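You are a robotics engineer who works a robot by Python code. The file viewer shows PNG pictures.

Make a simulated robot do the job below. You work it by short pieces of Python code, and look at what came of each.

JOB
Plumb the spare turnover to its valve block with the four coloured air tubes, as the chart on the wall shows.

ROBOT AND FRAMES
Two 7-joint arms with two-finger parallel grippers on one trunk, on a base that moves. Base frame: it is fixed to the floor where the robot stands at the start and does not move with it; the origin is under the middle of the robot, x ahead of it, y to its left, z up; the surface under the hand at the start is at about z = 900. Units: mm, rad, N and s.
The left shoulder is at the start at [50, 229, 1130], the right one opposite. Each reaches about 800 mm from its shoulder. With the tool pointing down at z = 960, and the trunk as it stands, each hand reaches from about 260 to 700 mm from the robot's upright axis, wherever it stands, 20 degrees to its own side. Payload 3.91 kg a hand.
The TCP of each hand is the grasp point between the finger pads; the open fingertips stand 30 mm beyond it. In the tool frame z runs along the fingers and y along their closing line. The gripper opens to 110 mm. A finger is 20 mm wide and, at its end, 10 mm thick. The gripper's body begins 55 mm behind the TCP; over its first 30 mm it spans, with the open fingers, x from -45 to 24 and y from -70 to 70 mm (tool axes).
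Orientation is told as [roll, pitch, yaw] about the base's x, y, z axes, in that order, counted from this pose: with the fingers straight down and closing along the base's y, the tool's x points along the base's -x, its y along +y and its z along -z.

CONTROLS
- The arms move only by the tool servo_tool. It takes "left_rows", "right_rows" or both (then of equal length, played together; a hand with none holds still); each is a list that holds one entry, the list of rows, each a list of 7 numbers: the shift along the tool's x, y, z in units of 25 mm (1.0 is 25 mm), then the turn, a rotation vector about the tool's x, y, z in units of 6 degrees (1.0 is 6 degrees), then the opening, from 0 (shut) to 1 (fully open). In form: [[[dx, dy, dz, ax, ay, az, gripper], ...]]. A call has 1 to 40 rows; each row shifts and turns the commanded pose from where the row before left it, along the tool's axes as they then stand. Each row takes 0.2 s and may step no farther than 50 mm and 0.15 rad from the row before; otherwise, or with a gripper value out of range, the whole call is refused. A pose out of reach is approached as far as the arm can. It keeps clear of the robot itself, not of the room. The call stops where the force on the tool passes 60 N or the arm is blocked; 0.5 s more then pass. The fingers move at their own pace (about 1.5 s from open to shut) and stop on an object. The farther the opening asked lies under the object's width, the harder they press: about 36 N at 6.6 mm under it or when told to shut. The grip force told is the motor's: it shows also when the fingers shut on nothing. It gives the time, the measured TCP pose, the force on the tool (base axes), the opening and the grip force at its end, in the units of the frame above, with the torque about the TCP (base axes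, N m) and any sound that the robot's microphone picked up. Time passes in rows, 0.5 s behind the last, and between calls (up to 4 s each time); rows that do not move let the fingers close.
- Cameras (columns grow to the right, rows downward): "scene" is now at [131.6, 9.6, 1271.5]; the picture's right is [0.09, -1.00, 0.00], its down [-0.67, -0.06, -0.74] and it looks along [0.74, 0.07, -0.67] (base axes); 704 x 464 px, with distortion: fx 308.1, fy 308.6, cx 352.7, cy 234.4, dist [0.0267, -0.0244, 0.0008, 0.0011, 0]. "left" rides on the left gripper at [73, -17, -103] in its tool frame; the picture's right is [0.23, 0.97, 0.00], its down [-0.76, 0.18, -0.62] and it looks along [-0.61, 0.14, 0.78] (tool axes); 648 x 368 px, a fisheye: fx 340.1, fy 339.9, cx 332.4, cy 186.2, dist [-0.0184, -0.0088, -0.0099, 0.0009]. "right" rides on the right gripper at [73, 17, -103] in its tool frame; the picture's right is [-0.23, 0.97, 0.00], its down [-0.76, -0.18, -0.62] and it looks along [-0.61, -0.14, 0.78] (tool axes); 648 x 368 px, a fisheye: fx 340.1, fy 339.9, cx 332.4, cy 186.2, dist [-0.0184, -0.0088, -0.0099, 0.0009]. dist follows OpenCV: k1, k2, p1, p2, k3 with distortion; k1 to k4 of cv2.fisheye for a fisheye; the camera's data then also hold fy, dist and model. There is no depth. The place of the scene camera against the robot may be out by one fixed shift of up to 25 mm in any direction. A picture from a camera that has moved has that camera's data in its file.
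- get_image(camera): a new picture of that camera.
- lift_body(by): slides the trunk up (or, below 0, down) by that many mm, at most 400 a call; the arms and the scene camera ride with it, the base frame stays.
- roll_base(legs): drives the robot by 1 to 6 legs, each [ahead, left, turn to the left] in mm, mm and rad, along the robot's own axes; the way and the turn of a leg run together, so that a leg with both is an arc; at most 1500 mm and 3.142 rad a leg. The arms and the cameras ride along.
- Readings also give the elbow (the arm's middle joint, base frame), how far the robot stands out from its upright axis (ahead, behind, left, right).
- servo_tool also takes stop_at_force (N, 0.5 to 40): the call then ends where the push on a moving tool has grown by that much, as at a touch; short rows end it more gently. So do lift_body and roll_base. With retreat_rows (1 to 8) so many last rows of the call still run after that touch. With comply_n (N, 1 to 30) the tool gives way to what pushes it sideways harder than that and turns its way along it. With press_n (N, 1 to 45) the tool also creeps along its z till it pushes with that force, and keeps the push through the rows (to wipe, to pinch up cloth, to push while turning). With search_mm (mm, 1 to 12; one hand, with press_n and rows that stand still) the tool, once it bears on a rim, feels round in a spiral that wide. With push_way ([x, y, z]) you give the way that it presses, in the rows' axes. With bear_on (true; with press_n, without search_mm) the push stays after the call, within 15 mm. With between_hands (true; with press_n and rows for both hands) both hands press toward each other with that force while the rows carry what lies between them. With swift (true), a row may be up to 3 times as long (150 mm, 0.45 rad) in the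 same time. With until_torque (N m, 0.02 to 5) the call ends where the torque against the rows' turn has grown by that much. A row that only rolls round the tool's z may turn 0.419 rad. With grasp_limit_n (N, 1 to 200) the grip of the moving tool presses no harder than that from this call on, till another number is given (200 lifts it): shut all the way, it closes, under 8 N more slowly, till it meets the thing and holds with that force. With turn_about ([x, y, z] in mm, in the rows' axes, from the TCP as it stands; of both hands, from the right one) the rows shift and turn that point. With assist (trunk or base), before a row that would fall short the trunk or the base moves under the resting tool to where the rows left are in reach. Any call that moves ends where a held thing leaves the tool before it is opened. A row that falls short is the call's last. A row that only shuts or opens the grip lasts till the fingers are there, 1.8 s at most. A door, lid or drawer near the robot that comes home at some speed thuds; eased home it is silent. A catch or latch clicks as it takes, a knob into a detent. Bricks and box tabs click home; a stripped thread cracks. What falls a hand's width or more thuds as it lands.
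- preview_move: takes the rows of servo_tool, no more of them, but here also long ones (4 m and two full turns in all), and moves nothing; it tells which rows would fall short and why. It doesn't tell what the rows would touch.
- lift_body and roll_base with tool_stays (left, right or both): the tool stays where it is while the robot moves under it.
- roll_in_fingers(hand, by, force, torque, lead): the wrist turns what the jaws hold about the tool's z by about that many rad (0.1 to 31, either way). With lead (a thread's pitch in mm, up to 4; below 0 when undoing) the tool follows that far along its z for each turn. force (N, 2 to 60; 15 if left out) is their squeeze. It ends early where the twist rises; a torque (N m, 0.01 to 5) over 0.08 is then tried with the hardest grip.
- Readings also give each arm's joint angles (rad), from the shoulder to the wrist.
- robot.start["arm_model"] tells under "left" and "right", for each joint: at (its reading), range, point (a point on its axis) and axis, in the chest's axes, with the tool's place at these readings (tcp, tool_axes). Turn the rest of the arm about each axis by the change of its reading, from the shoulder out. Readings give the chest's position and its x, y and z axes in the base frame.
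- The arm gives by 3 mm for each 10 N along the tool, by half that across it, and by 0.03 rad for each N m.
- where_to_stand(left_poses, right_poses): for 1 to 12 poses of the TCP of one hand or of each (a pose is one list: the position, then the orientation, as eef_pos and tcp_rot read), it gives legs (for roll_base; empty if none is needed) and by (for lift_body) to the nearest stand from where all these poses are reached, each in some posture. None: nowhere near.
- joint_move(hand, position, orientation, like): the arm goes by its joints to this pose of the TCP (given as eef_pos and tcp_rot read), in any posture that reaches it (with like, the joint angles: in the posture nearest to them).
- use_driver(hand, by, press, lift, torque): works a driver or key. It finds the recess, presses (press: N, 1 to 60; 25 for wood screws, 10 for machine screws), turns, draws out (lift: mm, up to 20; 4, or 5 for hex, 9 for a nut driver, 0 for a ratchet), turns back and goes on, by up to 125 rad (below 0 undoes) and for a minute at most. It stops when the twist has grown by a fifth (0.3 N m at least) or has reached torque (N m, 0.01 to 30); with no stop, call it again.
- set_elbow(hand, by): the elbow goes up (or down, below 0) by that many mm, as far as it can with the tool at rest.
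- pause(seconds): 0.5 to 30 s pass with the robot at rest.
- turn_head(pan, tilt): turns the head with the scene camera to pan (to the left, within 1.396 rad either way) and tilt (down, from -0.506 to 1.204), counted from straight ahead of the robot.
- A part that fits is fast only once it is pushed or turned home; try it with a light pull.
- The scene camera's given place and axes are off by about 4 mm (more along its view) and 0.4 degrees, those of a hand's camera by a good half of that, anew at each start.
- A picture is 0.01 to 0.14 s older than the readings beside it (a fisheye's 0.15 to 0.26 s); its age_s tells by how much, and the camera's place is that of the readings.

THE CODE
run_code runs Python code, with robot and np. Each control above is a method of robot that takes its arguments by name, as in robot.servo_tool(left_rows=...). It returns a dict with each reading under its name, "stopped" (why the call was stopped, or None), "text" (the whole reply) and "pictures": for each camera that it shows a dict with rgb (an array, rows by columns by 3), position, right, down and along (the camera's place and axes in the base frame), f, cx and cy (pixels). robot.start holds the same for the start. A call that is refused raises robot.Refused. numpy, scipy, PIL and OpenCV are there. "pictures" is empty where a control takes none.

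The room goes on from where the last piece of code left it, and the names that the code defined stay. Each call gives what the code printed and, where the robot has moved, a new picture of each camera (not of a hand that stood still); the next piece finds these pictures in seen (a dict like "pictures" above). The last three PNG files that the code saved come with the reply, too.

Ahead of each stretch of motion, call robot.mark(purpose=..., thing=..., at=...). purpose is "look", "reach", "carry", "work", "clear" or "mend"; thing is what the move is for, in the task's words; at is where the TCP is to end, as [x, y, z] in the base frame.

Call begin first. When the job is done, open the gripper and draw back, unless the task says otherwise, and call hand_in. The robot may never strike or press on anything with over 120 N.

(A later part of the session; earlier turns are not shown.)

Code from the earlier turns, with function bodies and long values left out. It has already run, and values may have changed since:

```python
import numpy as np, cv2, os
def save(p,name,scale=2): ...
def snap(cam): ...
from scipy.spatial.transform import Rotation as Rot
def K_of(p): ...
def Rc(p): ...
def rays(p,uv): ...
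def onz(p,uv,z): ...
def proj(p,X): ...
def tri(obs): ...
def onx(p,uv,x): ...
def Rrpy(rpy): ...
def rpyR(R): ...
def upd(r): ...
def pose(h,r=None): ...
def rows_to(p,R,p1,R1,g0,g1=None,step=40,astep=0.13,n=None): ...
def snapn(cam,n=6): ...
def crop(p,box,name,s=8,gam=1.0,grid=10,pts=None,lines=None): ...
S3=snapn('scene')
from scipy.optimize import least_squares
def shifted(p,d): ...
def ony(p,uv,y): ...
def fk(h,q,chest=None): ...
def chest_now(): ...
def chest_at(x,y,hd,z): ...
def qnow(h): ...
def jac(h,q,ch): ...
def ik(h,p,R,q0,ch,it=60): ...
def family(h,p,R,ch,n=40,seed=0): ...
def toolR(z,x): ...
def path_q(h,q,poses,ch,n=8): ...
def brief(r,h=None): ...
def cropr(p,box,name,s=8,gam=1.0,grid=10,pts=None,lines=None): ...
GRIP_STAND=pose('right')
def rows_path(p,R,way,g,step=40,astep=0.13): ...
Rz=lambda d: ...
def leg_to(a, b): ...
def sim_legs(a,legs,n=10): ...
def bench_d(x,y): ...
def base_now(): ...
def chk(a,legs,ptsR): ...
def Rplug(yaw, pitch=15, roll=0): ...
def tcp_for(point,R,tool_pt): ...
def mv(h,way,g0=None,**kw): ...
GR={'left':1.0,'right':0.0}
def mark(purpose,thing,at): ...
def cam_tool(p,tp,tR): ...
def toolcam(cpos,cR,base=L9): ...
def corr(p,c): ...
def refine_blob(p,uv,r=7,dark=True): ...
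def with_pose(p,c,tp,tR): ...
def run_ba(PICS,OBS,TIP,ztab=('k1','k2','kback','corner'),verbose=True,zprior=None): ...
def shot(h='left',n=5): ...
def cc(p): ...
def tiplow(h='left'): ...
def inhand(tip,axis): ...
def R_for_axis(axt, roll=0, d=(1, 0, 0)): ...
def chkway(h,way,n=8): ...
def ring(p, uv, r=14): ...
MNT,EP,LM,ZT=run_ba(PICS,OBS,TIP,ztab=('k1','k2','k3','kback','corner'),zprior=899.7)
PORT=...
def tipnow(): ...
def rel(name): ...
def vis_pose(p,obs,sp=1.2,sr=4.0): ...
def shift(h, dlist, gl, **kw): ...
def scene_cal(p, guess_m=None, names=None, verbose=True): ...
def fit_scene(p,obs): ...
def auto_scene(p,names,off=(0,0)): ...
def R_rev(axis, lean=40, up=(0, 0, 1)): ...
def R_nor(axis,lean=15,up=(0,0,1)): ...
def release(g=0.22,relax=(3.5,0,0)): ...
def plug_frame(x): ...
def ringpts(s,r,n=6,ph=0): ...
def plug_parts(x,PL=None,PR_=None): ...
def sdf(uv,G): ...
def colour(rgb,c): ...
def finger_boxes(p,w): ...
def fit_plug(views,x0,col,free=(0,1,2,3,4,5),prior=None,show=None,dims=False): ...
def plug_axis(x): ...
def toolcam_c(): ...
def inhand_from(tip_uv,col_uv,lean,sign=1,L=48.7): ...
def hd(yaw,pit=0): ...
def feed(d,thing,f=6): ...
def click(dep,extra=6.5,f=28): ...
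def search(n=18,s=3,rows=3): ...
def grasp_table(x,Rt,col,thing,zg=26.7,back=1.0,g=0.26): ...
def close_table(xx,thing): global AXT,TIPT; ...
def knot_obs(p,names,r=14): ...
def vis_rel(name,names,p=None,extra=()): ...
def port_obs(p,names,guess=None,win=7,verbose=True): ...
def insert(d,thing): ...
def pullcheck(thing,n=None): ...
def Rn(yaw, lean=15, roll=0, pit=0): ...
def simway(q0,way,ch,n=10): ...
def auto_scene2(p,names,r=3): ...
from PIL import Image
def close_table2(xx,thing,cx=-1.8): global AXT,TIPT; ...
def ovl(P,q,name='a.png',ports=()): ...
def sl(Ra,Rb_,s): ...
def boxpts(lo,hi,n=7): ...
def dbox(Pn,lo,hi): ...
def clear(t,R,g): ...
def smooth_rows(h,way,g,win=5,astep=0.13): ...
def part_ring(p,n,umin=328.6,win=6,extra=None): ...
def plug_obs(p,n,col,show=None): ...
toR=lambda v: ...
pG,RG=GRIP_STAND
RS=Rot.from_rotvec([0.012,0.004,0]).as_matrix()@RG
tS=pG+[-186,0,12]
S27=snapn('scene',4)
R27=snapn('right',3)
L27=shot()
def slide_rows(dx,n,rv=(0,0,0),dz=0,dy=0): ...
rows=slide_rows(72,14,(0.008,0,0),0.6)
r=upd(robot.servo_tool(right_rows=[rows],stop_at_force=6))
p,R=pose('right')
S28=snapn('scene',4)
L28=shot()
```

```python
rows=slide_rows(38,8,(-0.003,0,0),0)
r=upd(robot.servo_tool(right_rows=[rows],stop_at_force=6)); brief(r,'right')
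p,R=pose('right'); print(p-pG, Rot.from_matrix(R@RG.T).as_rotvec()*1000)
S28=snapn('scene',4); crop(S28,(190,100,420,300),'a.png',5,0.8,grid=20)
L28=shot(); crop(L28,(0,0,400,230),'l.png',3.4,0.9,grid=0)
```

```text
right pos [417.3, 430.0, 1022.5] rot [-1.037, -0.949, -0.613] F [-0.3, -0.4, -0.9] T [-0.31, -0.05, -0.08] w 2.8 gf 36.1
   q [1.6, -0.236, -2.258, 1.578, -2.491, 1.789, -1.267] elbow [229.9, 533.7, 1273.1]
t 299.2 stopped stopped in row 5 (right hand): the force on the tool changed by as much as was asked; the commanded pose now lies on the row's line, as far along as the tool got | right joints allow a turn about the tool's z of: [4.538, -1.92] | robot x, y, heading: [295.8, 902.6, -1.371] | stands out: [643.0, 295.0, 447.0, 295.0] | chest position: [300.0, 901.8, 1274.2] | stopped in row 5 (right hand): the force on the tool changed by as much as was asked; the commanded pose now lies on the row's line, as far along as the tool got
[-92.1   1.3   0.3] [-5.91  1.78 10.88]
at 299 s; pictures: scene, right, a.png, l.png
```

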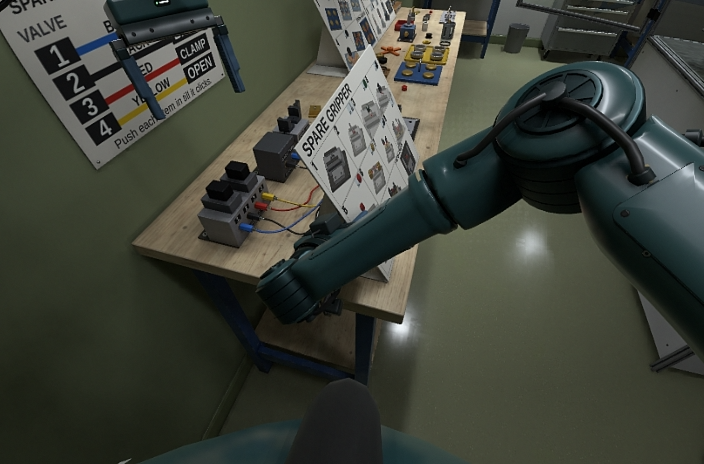

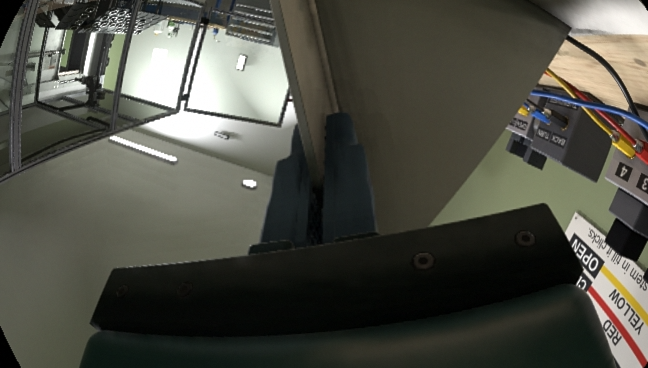

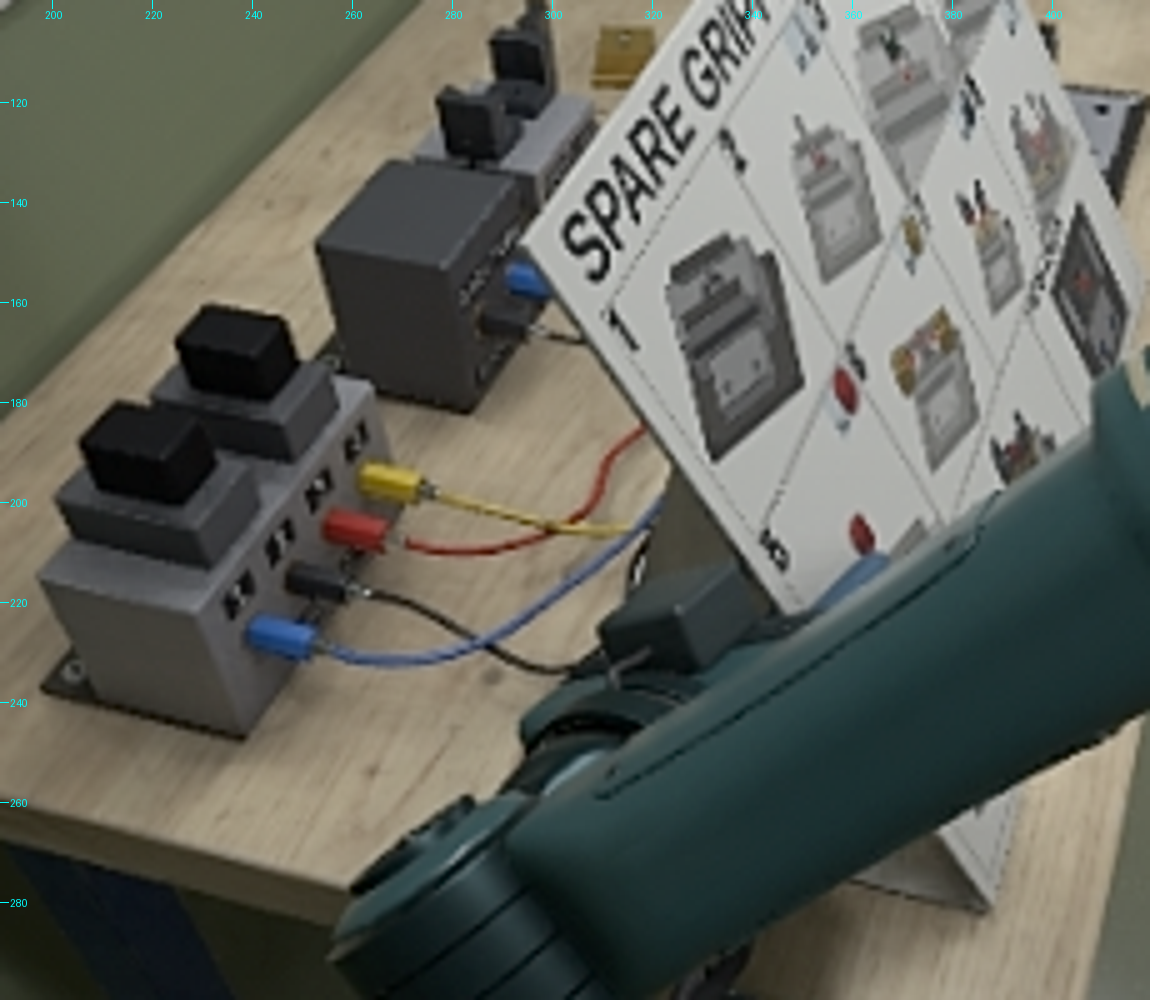

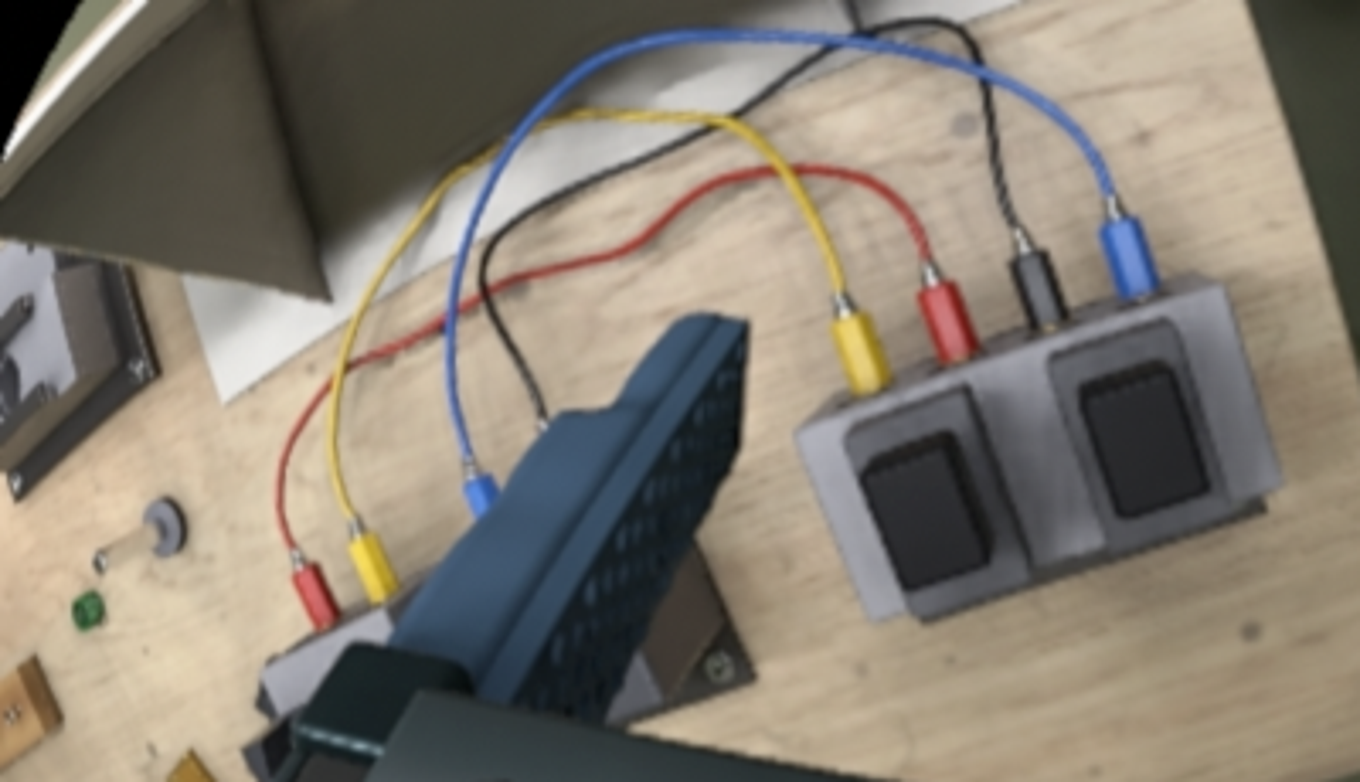

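```python
rows=slide_rows(28,8,(-0.005,0,0),0.7)
r=upd(robot.servo_tool(right_rows=[rows],stop_at_force=7)); brief(r,'right')
p,R=pose('right'); print(p-pG, Rot.from_matrix(R@RG.T).as_rotvec()*1000)
S28=snapn('scene',4); crop(S28,(190,100,420,300),'a.png',5,0.8,grid=20)
L28=shot(); crop(L28,(0,0,400,230),'l.png',3.4,0.9,grid=0)
R28=snapn('right',3); Image.fromarray(R28['rgb'][0:260,430:648]).rotate(180).resize((872,1040),Image.LANCZOS).save('c.png')
```

```text
right pos [443.3, 430.1, 1023.6] rot [-1.035, -0.948, -0.629] F [-0.9, -0.3, -1.9] T [-0.22, -0.02, -0.29] w 2.8 gf 35.9
   q [1.578, -0.307, -2.241, 1.457, -2.468, 1.77, -1.314] elbow [249.5, 544.5, 1264.1]
t 301.3 stopped None | right joints allow a turn about the tool's z of: [4.538, -1.745] | robot x, y, heading: [295.8, 902.6, -1.371] | stands out: [643.0, 295.0, 447.0, 295.0] | chest position: [299.9, 901.6, 1274.2]
[-66.1   1.4   1.4] [-4.36  1.95 -3.5 ]
at 301 s; pictures: scene, right, a.png, l.png, c.png
```

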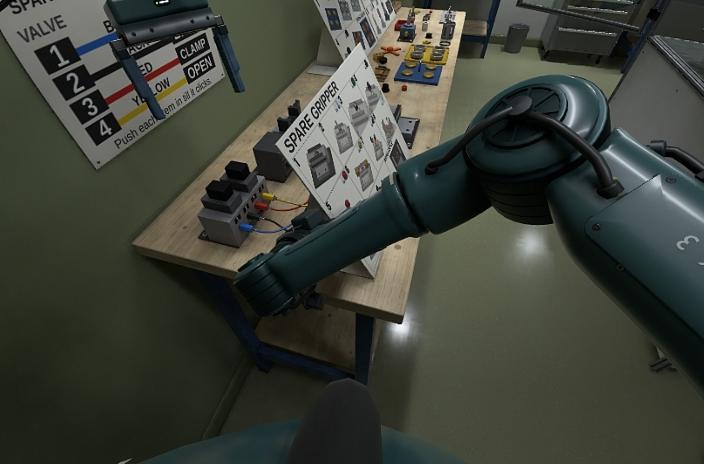

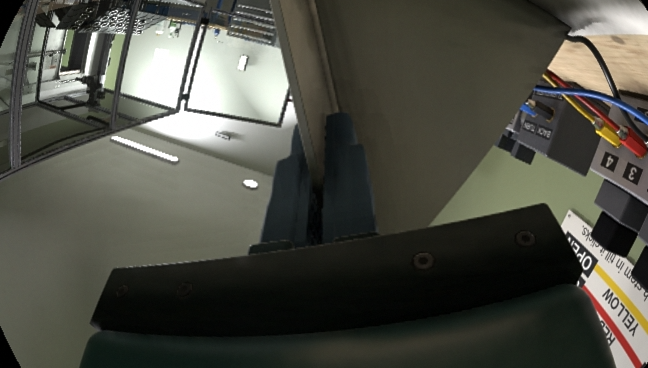

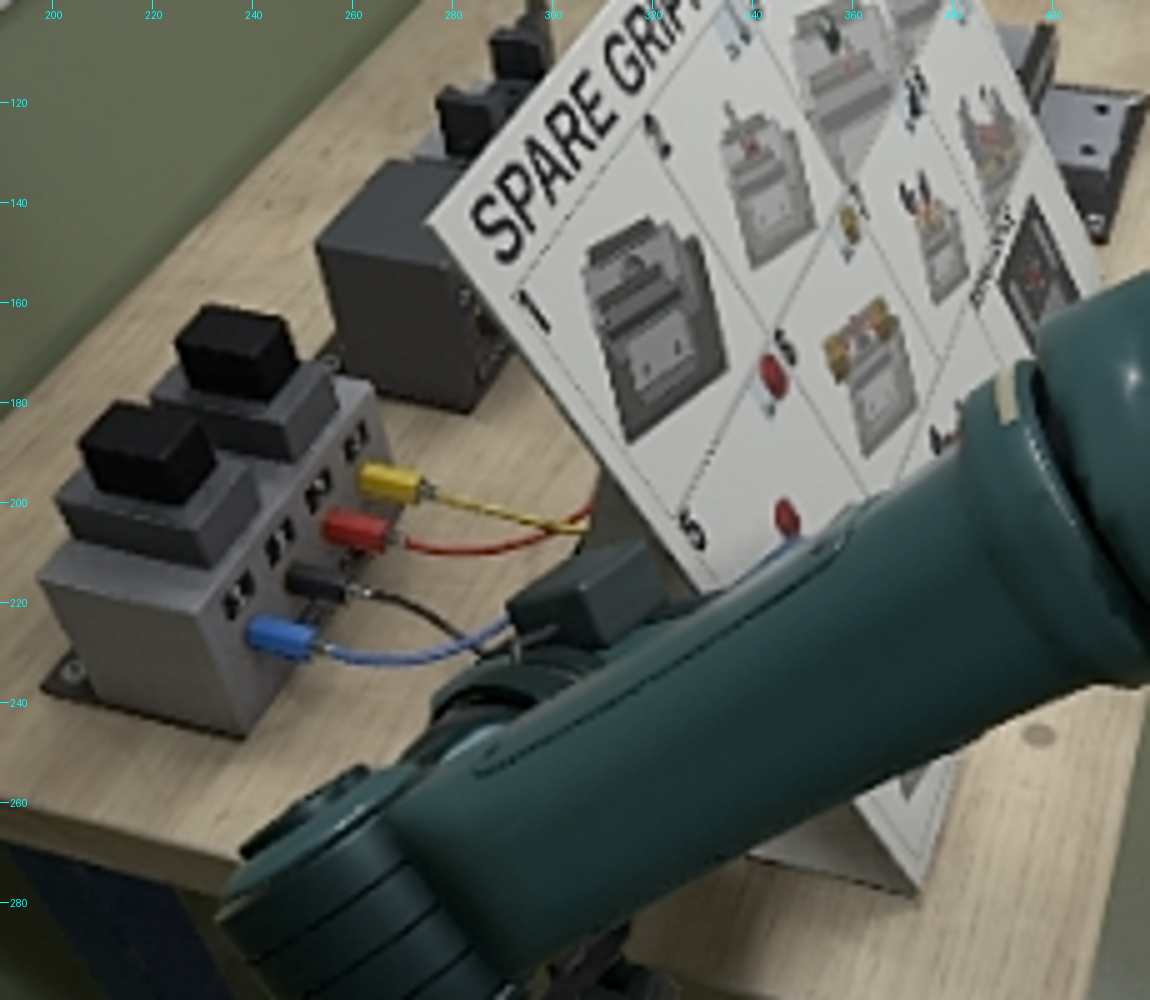

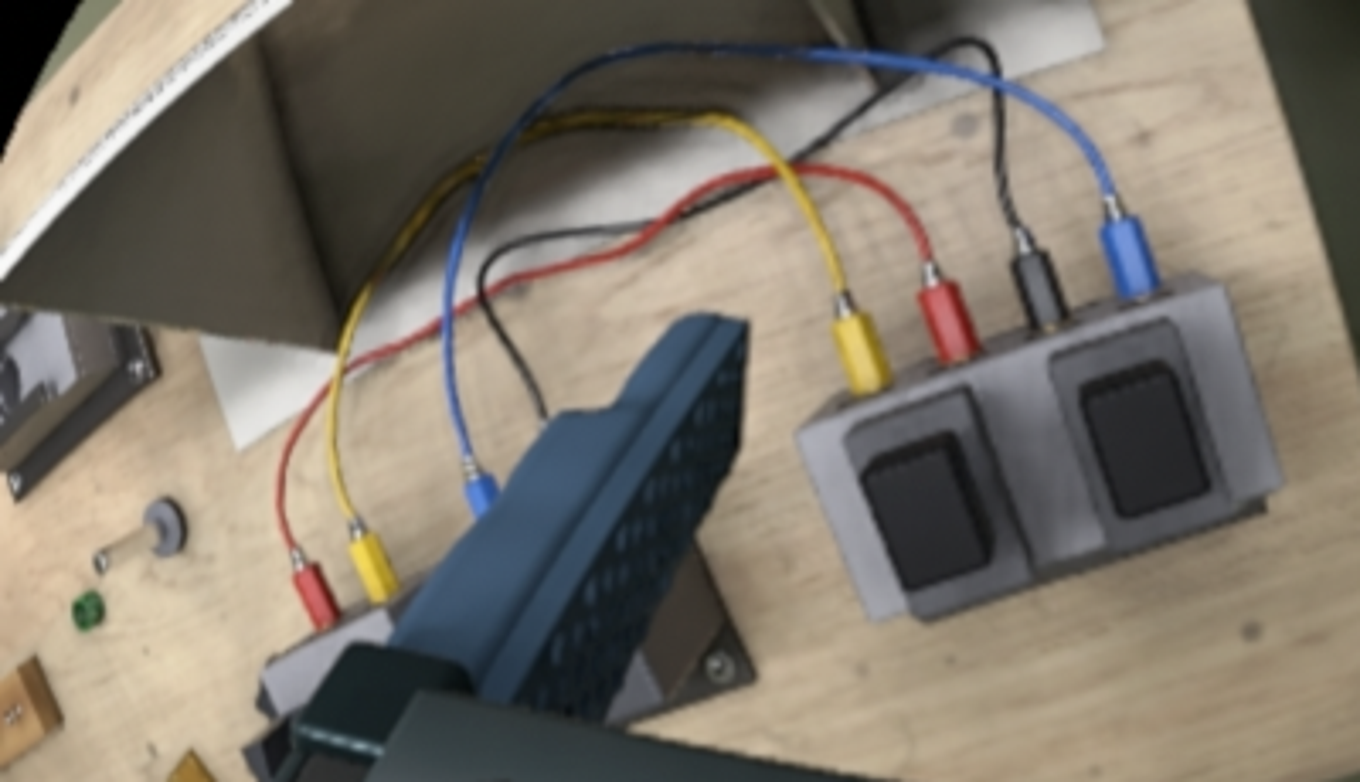

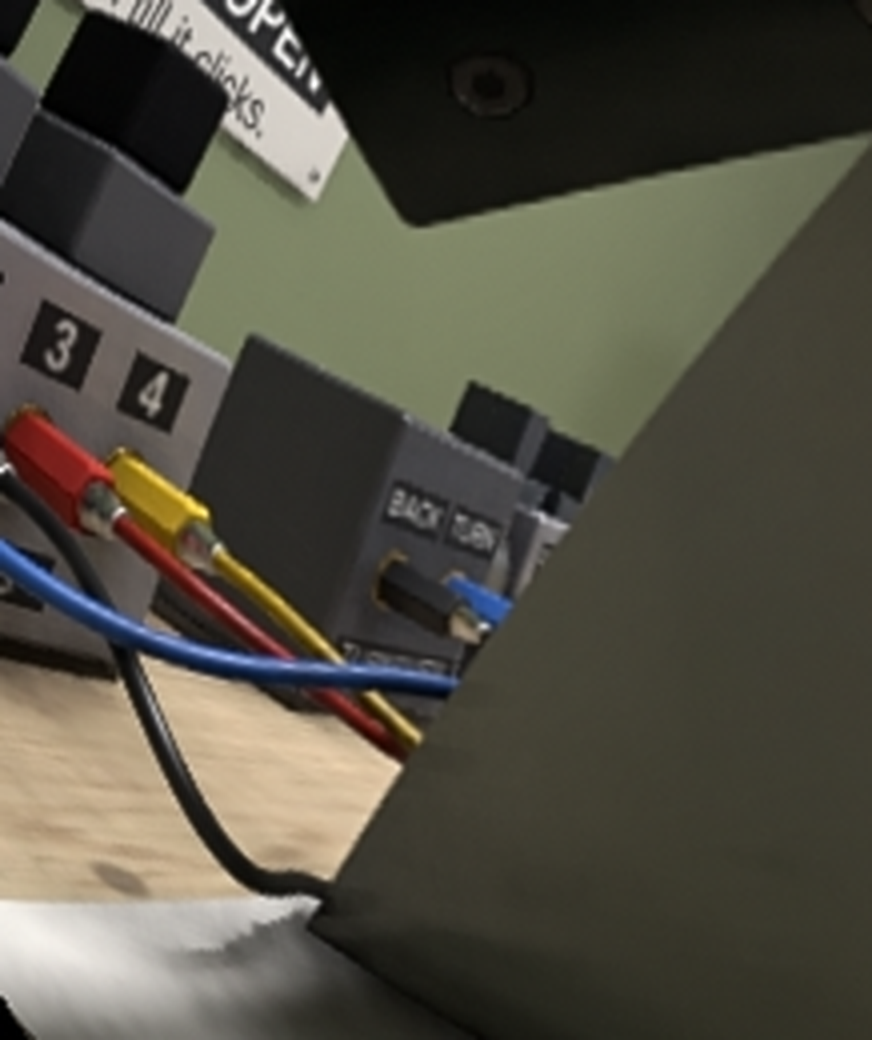

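```python
rows=slide_rows(27,9,(-0.002,0,0),0.0,-1.0)
r=upd(robot.servo_tool(right_rows=[rows],stop_at_force=7)); brief(r,'right')
p,R=pose('right'); print(p-pG, Rot.from_matrix(R@RG.T).as_rotvec()*1000)
S29=snapn('scene',4); crop(S29,(180,40,440,330),'a.png',4,0.8,grid=20)
L29=shot(); crop(L29,(0,0,400,230),'l.png',3.4,0.8,grid=0)
R29=snapn('right',3); Image.fromarray(R29['rgb'][0:260,430:648]).rotate(180).resize((872,1040),Image.LANCZOS).save('c.png')
```

```text
right pos [472.6, 429.0, 1023.0] rot [-1.037, -0.949, -0.62] F [-0.3, 0.2, -1.3] T [-0.1, -0.01, -0.21] w 2.8 gf 35.9
   q [1.553, -0.377, -2.238, 1.333, -2.456, 1.733, -1.367] elbow [266.0, 557.5, 1256.0]
t 303.7 stopped None | right joints allow a turn about the tool's z of: [4.538, -1.571] | robot x, y, heading: [295.8, 902.6, -1.371] | stands out: [643.0, 295.0, 447.0, 295.0] | chest position: [300.0, 901.6, 1274.2]
[-36.8   0.3   0.8] [-5.9   1.8   3.88]
at 304 s; pictures: scene, right, a.png, l.png, c.png
```

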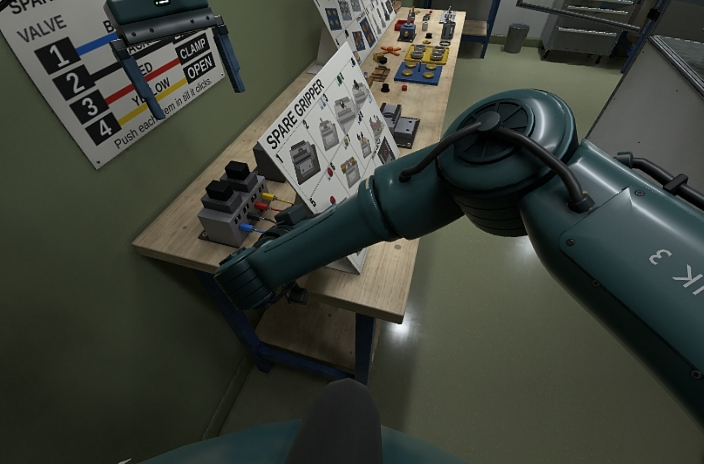

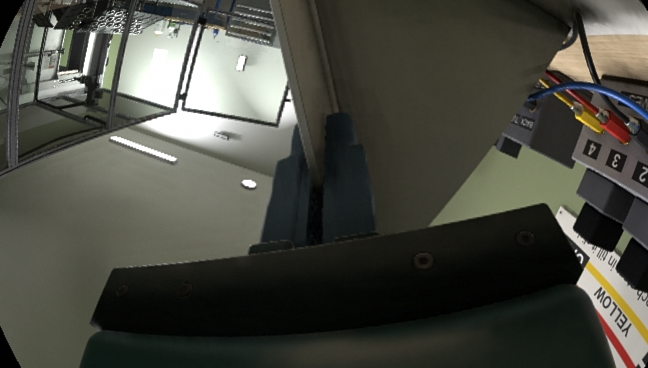

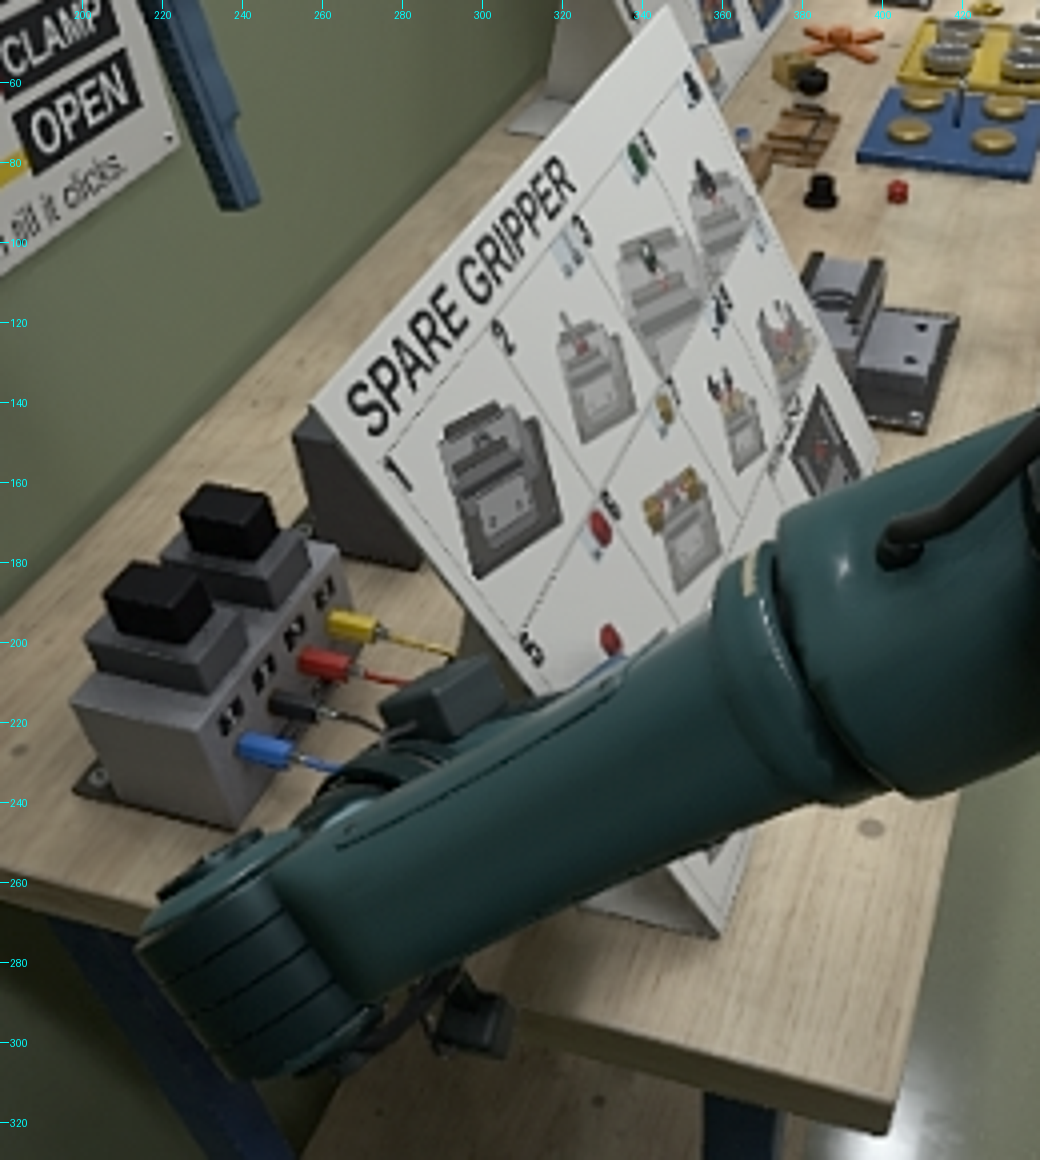

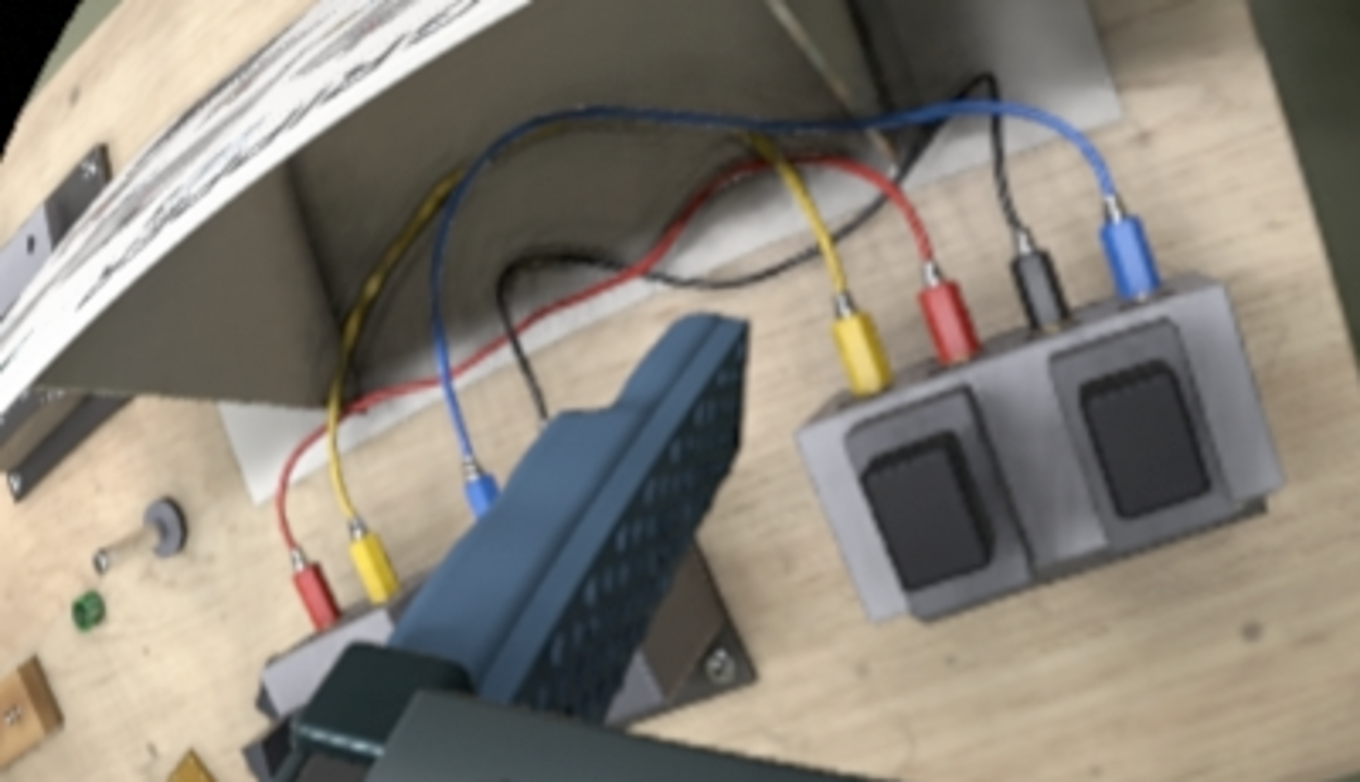

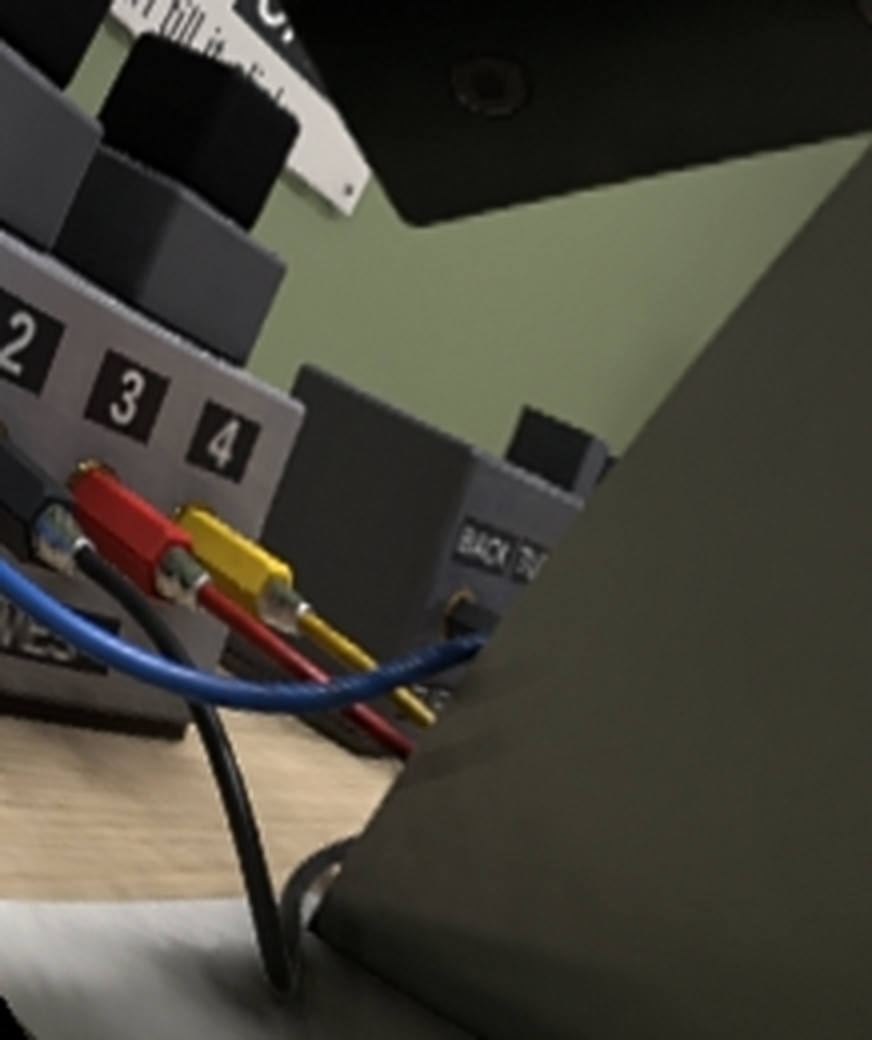

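```python
L29=shot('left',8); R29=shot('right',8)
crop(L29,(235,5,325,100),'l.png',10,0.6,grid=10)
crop(R29,(545,0,648,140),'c.png',7,0.6,grid=10)
print(cc(L29)['position'],cc(R29)['position'])
print(proj(cc(L29),[PORT['2']-[30,0,0]]),proj(cc(R29),[PORT['2']-[30,0,0],PORT['3']-[30,0,0]]))
```

```text
[ 617.45  411.78 1334.36] [471.07 550.37 983.78]
[[301.44  69.52]] [[627.86 123.3 ]
 [598.   113.94]]
at 304 s; pictures: l.png, c.png
```

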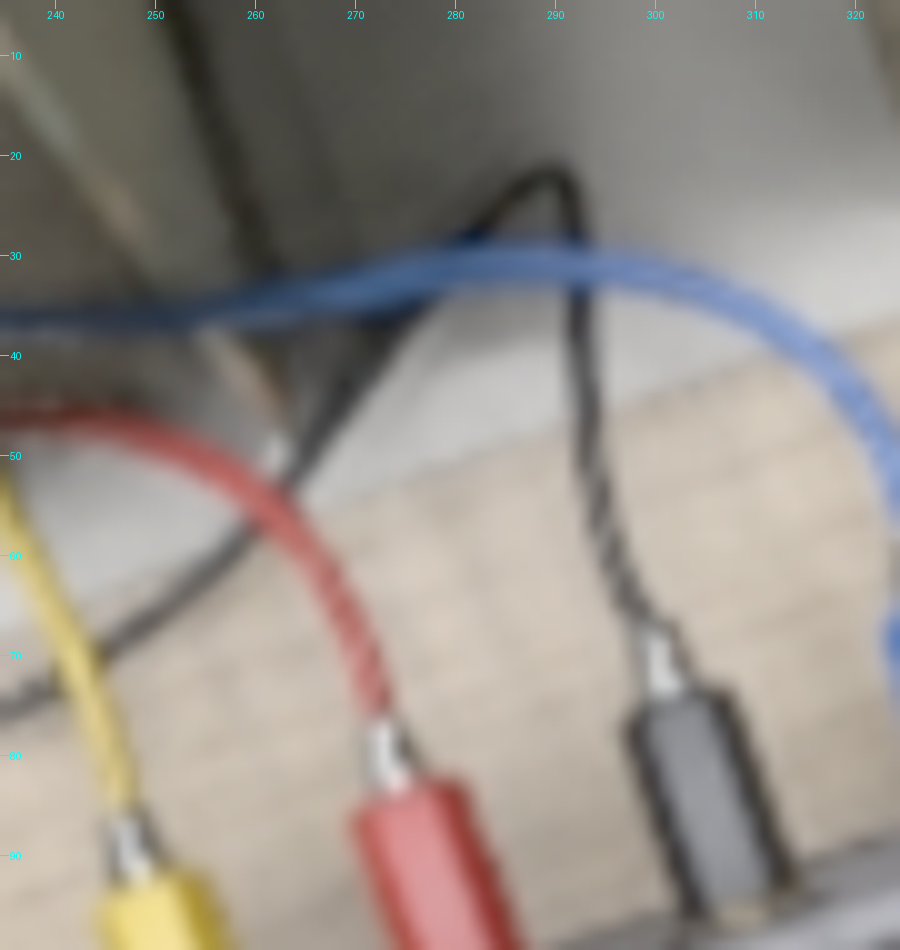

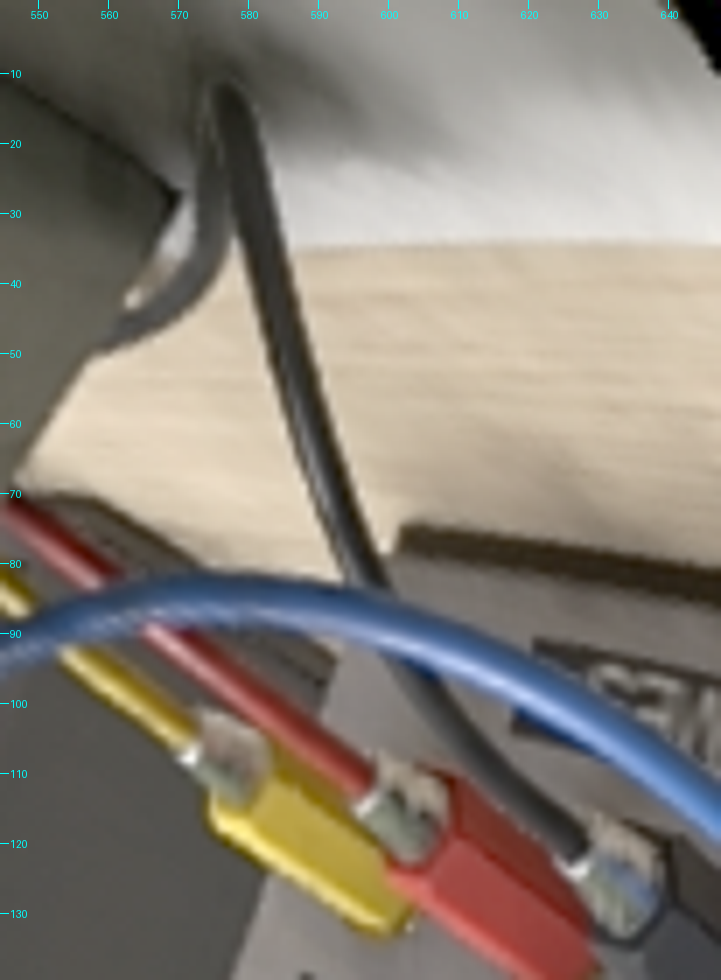

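```python
from scipy.interpolate import splprep, splev, make_interp_spline
UL=np.array([(299,66),(296,61),(294,54),(293,45),(292.3,35),(292,27),(291,23),(289,22),(286,24),(282,27.5),(277,34),(270,42),(263,53),(257,61),(250,66.5),(243,71.5),(235,75)],float)+[0.6,0.3]
UR=np.array([(626.5,122.5),(618,113),(608,101),(601,90),(595,77),(590,63),(586,50),(583,37),(580,23),(578.5,15),(576.5,12),(575,17),(574.5,25),(574.5,33),(572,40),(566,45),(558,48.5)],float)
qL_,qR_=cc(L29),cc(R29)
def dense(U,n=400):
    s=np.r_[0,np.cumsum(np.linalg.norm(np.diff(U,axis=0),axis=1))]; t=np.linspace(0,s[-1],n); return np.c_[np.interp(t,s,U[:,0]),np.interp(t,s,U[:,1])]
DL,DR=dense(UL),dense(UR)
X0=np.array([(623,401.7,945),(610,403,942),(597,406,934),(585,410,924),(574,412,913),(568,405,905),(573,392,904),(584,378,904),(596,362,904),(604,345,903)],float)
from scipy.spatial import cKDTree
def curve(v):
    X=v.reshape(-1,3); return make_interp_spline(np.linspace(0,1,len(X)),X,k=3)
def f(v):
    c=curve(v); t=np.linspace(0,1,60); Xc=c(t); X=v.reshape(-1,3); seg=np.linalg.norm(np.diff(X,axis=0),axis=1); Xd=c(np.linspace(0,1,500))
    a=cKDTree(DL).query(proj(qL_,Xc))[0]; b=cKDTree(DR).query(proj(qR_,Xc))[0]
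    a2=cKDTree(proj(qL_,Xd)).query(UL[1:-2])[0]; b2=cKDTree(proj(qR_,Xd)).query(UR[:-1])[0]
    return np.r_[a*0.7,b*0.5,a2*1.5,b2,np.diff(X,2,axis=0).ravel()*0.05,np.diff(seg)*0.3,np.minimum(Xc[:,2]-902.5,0),(X[0]-X0[0])*0.3]
s_=least_squares(f,X0.ravel(),diff_step=1e-4); c=curve(s_.x); print(s_.x.reshape(-1,3).round(1),round(s_.cost,1))
t=np.linspace(0,1,28); d1,d2=c(t,1),c(t,2); print((np.linalg.norm(d1,axis=1)**3/np.linalg.norm(np.cross(d1,d2),axis=1)).round(0))
Xd=c(np.linspace(0,1,200))
crop(L29,(235,5,325,100),'l.png',7,0.6,lines=[proj(qL_,Xd)]); crop(R29,(545,0,648,140),'c.png',5,0.6,lines=[proj(qR_,Xd)])
```

```text
[[623.1 402.1 945.1]
 [609.4 399.5 941.9]
 [595.8 402.  939.3]
 [584.3 404.7 934.4]
 [573.5 407.2 926.9]
 [565.1 405.9 912.7]
 [570.3 392.7 904. ]
 [580.6 376.7 902.5]
 [593.1 360.4 903.8]
 [601.4 340.8 906.4]] 9.3
[ 20.  21.  28.  41.  63.  68.  42.  55.  97. 318.  44.  30.  34.  32.  17.   8.  14.  29.  46.  57.  77. 105. 240. 153.  83.  56.  44.  40.]
at 304 s; pictures: l.png, c.png
```

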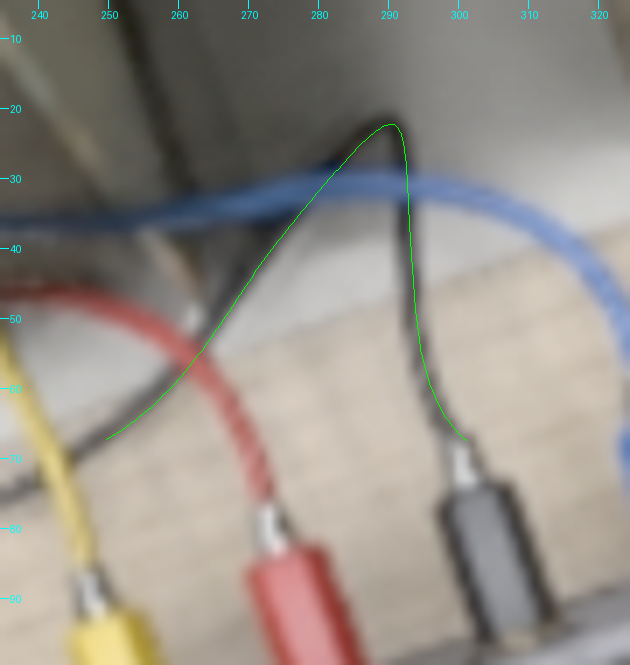

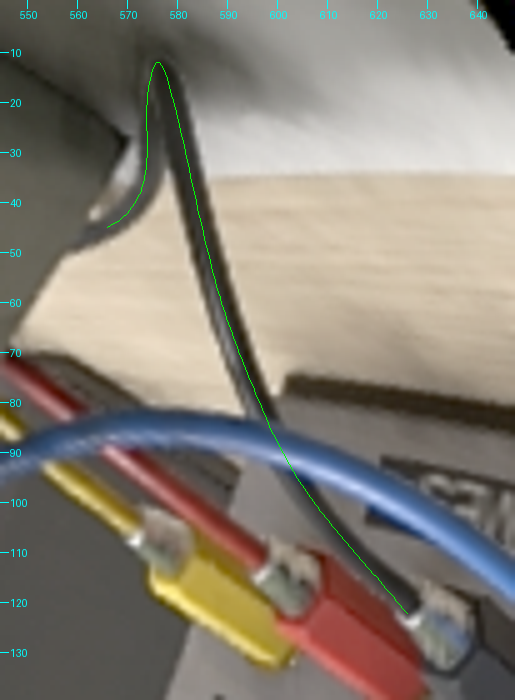

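```python
S29=snapn('scene',6); q29=corr(S29,MNT['S']); q3=corr(S3,MNT['S'])
crop(S3,(310,230,520,370),'a.png',6,0.7); crop(S29,(220,225,420,335),'b.png',6,0.7)
```

```text
at 304 s; pictures: a.png, b.png
```

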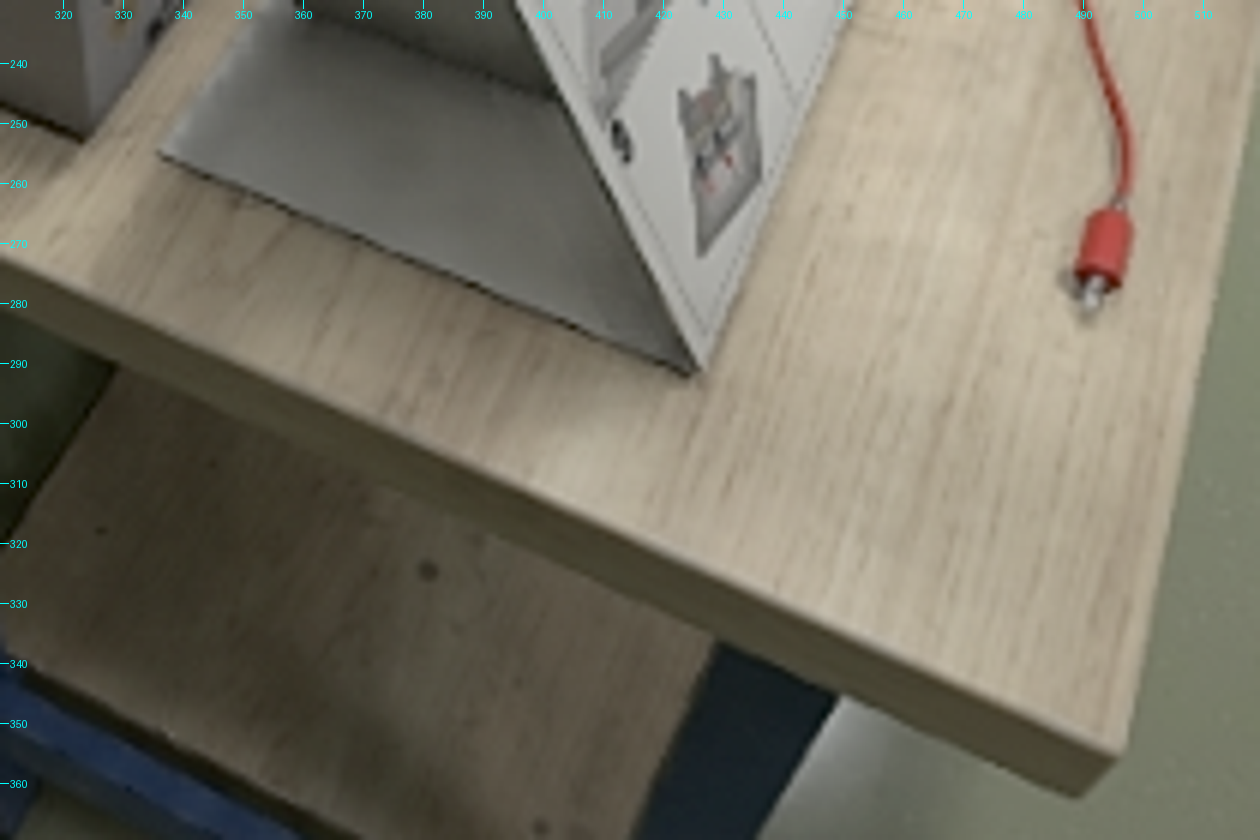

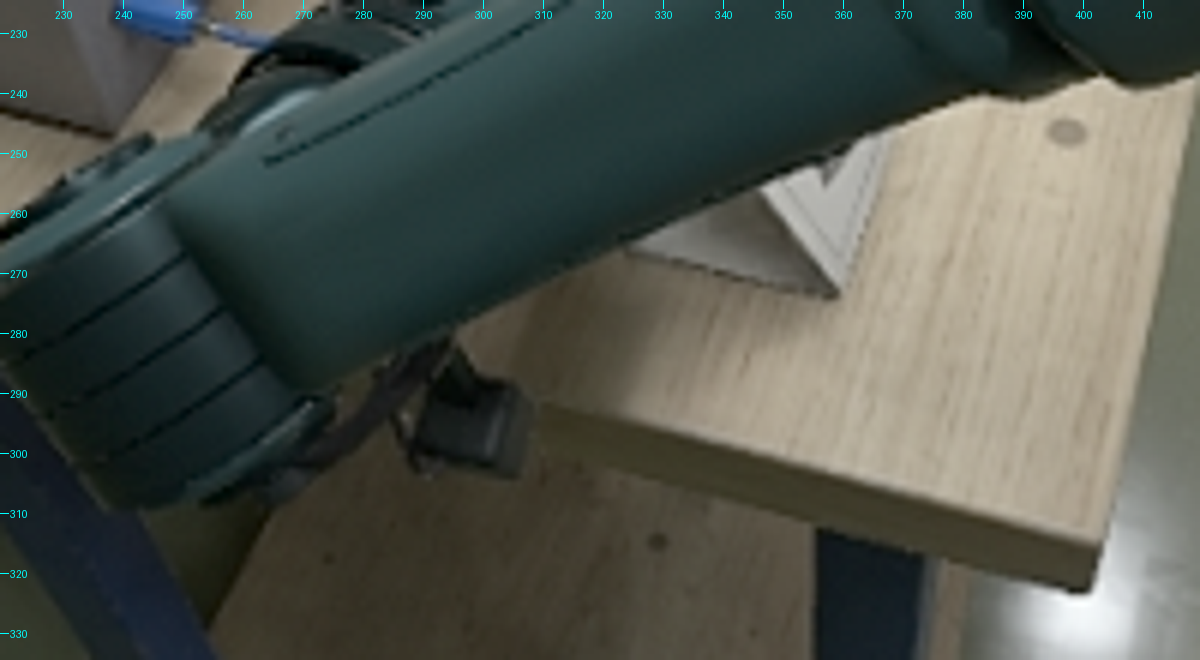

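```python
A=onz(q3,[(425.3,292.3),(496.8,355.3),(323.2,253)],900); B=onz(q29,[(359,273.8),(403.2,315.5),(238,247)],900)
print(A,B,'\nshift',(B-A)[0]-((B-A)[1]+(B-A)[2])/2)
p,R=pose('right'); ztn=R[:,2]
for way in ([(p+[0,0,-0.5],R,0.0,5),(p+[0,0,-0.5],R,0.25,5),(p+[-6,68,-0],R,0.3,18),(p+[-60,150,40],Rz(-14)@R,1.0,35)],
            [(p+[0,0,-0.5],R,0.0,5),(p+[0,0,-0.5],R,0.25,5),(p+[-6,68,-10],R,0.3,18),(p+[-120,130,60],Rz(-25)@R,1.0,35)]):
    rows=rows_path(p,R,way,0); print(len(rows),robot.preview_move(right_rows=[rows])['text'])
    for q,w,el in path_q('right',qnow('right'),[(np.array(w[0],float),w[1]) for w in way],chest_now(),10): print('  ',q,round(w,1),el.round())
print(R)
```

```text
[[445.93 453.99 900.  ]
 [307.49 512.39 900.  ]
 [662.58 461.6  900.  ]] [[404.94 455.46 900.  ]
 [307.65 516.64 900.  ]
 [662.7  463.5  900.  ]] 
shift [-41.13  -1.61   0.  ]
10 right hand would fall short: row 7, 8, 9, 10 (row 7: joint 2, 6 at its end (1 is at the shoulder); short by 5.0 mm and 0.017 rad; no clear posture reaches the last pose from here; it does with the base 0.0 mm ahead and 100.0 to the left; it does with the tool turned by [0.227, -0.122, 0.052] rad about the base axes; with assist the robot looks for a place from which the rows are in reach)
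   [ 1.55 -0.38 -2.24  1.34 -2.46  1.74 -1.36] 0.0 [ 267.  556. 1257.]
   [ 1.55 -0.38 -2.24  1.34 -2.46  1.74 -1.36] 0.0 [ 267.  556. 1257.]
   [ 1.49 -0.39 -2.16  1.49 -2.5   1.95 -1.31] 0.1 [ 271.  561. 1240.]
   [ 1.8  -0.39 -2.12  1.83 -1.94  2.   -0.91] 57.8 [ 270.  564. 1328.]
11 right hand would fall short: row 8, 9, 10 (row 8: joint 2, 6 at its end (1 is at the shoulder); short by 20.0 mm and 0.07 rad; the last pose is in reach with the trunk moved by -150.0 mm; with assist the robot looks for a place from which the rows are in reach)
   [ 1.55 -0.38 -2.24  1.34 -2.46  1.74 -1.36] 0.0 [ 267.  556. 1257.]
   [ 1.55 -0.38 -2.24  1.34 -2.46  1.74 -1.36] 0.0 [ 267.  556. 1257.]
   [ 1.45 -0.39 -2.17  1.47 -2.53  1.95 -1.31] 0.1 [ 270.  562. 1230.]
   [ 1.91 -0.39 -2.17  1.86 -1.68  2.   -0.75] 23.7 [ 269.  571. 1358.]
[[-0.47  0.87 -0.16]
 [ 0.34  0.01 -0.94]
 [-0.81 -0.5  -0.3 ]]
at 304 s; pictures: scene
```

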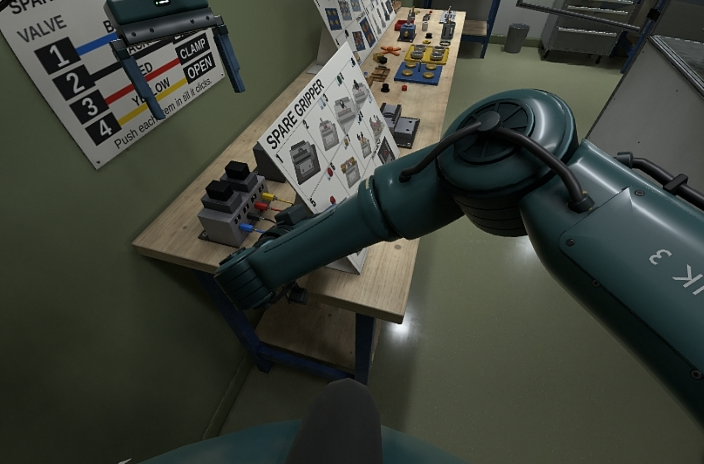

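```python
p,R=pose('right'); p1=p+[3,0,-0.5]
for way in ([(p1+[0,62,0],R,0.28,16),(p1+[-25,125,20],Rz(16)@R,0.8,30),(p1+[-110,135,45],Rz(16)@R,1.0,35)],
            [(p1+[0,62,0],R,0.28,16),(p1+[-40,110,10],Rz(10)@R,0.7,30),(p1+[-150,110,40],Rz(10)@R,1.0,40)]):
    rows=rows_path(p,R,[(p1,R,0.0,2),(p1,R,0.26,5)]+way,0); print(len(rows),robot.preview_move(right_rows=[rows])['text'])
    for q,w,el in path_q('right',qnow('right'),[(np.array(w[0],float),w[1]) for w in way],chest_now(),10): print('  ',q,round(w,1),el.round())
```

```text
13 every row is in reach
   [ 1.45 -0.39 -2.14  1.44 -2.55  1.95 -1.36] 0.1 [ 271.  562. 1231.]
   [ 1.57 -0.34 -2.17  1.87 -2.6   2.   -1.26] 0.0 [ 259.  551. 1263.]
   [ 1.82 -0.32 -2.27  2.22 -2.38  2.   -0.93] 0.1 [ 251.  552. 1334.]
13 every row is in reach
   [ 1.45 -0.39 -2.14  1.44 -2.55  1.95 -1.36] 0.1 [ 271.  562. 1231.]
   [ 1.58 -0.35 -2.2   1.82 -2.51  2.   -1.19] 0.1 [ 260.  551. 1265.]
   [ 1.82 -0.23 -2.33  2.25 -2.38  2.   -0.87] 0.1 [ 225.  537. 1335.]
at 304 s; pictures: scene
```

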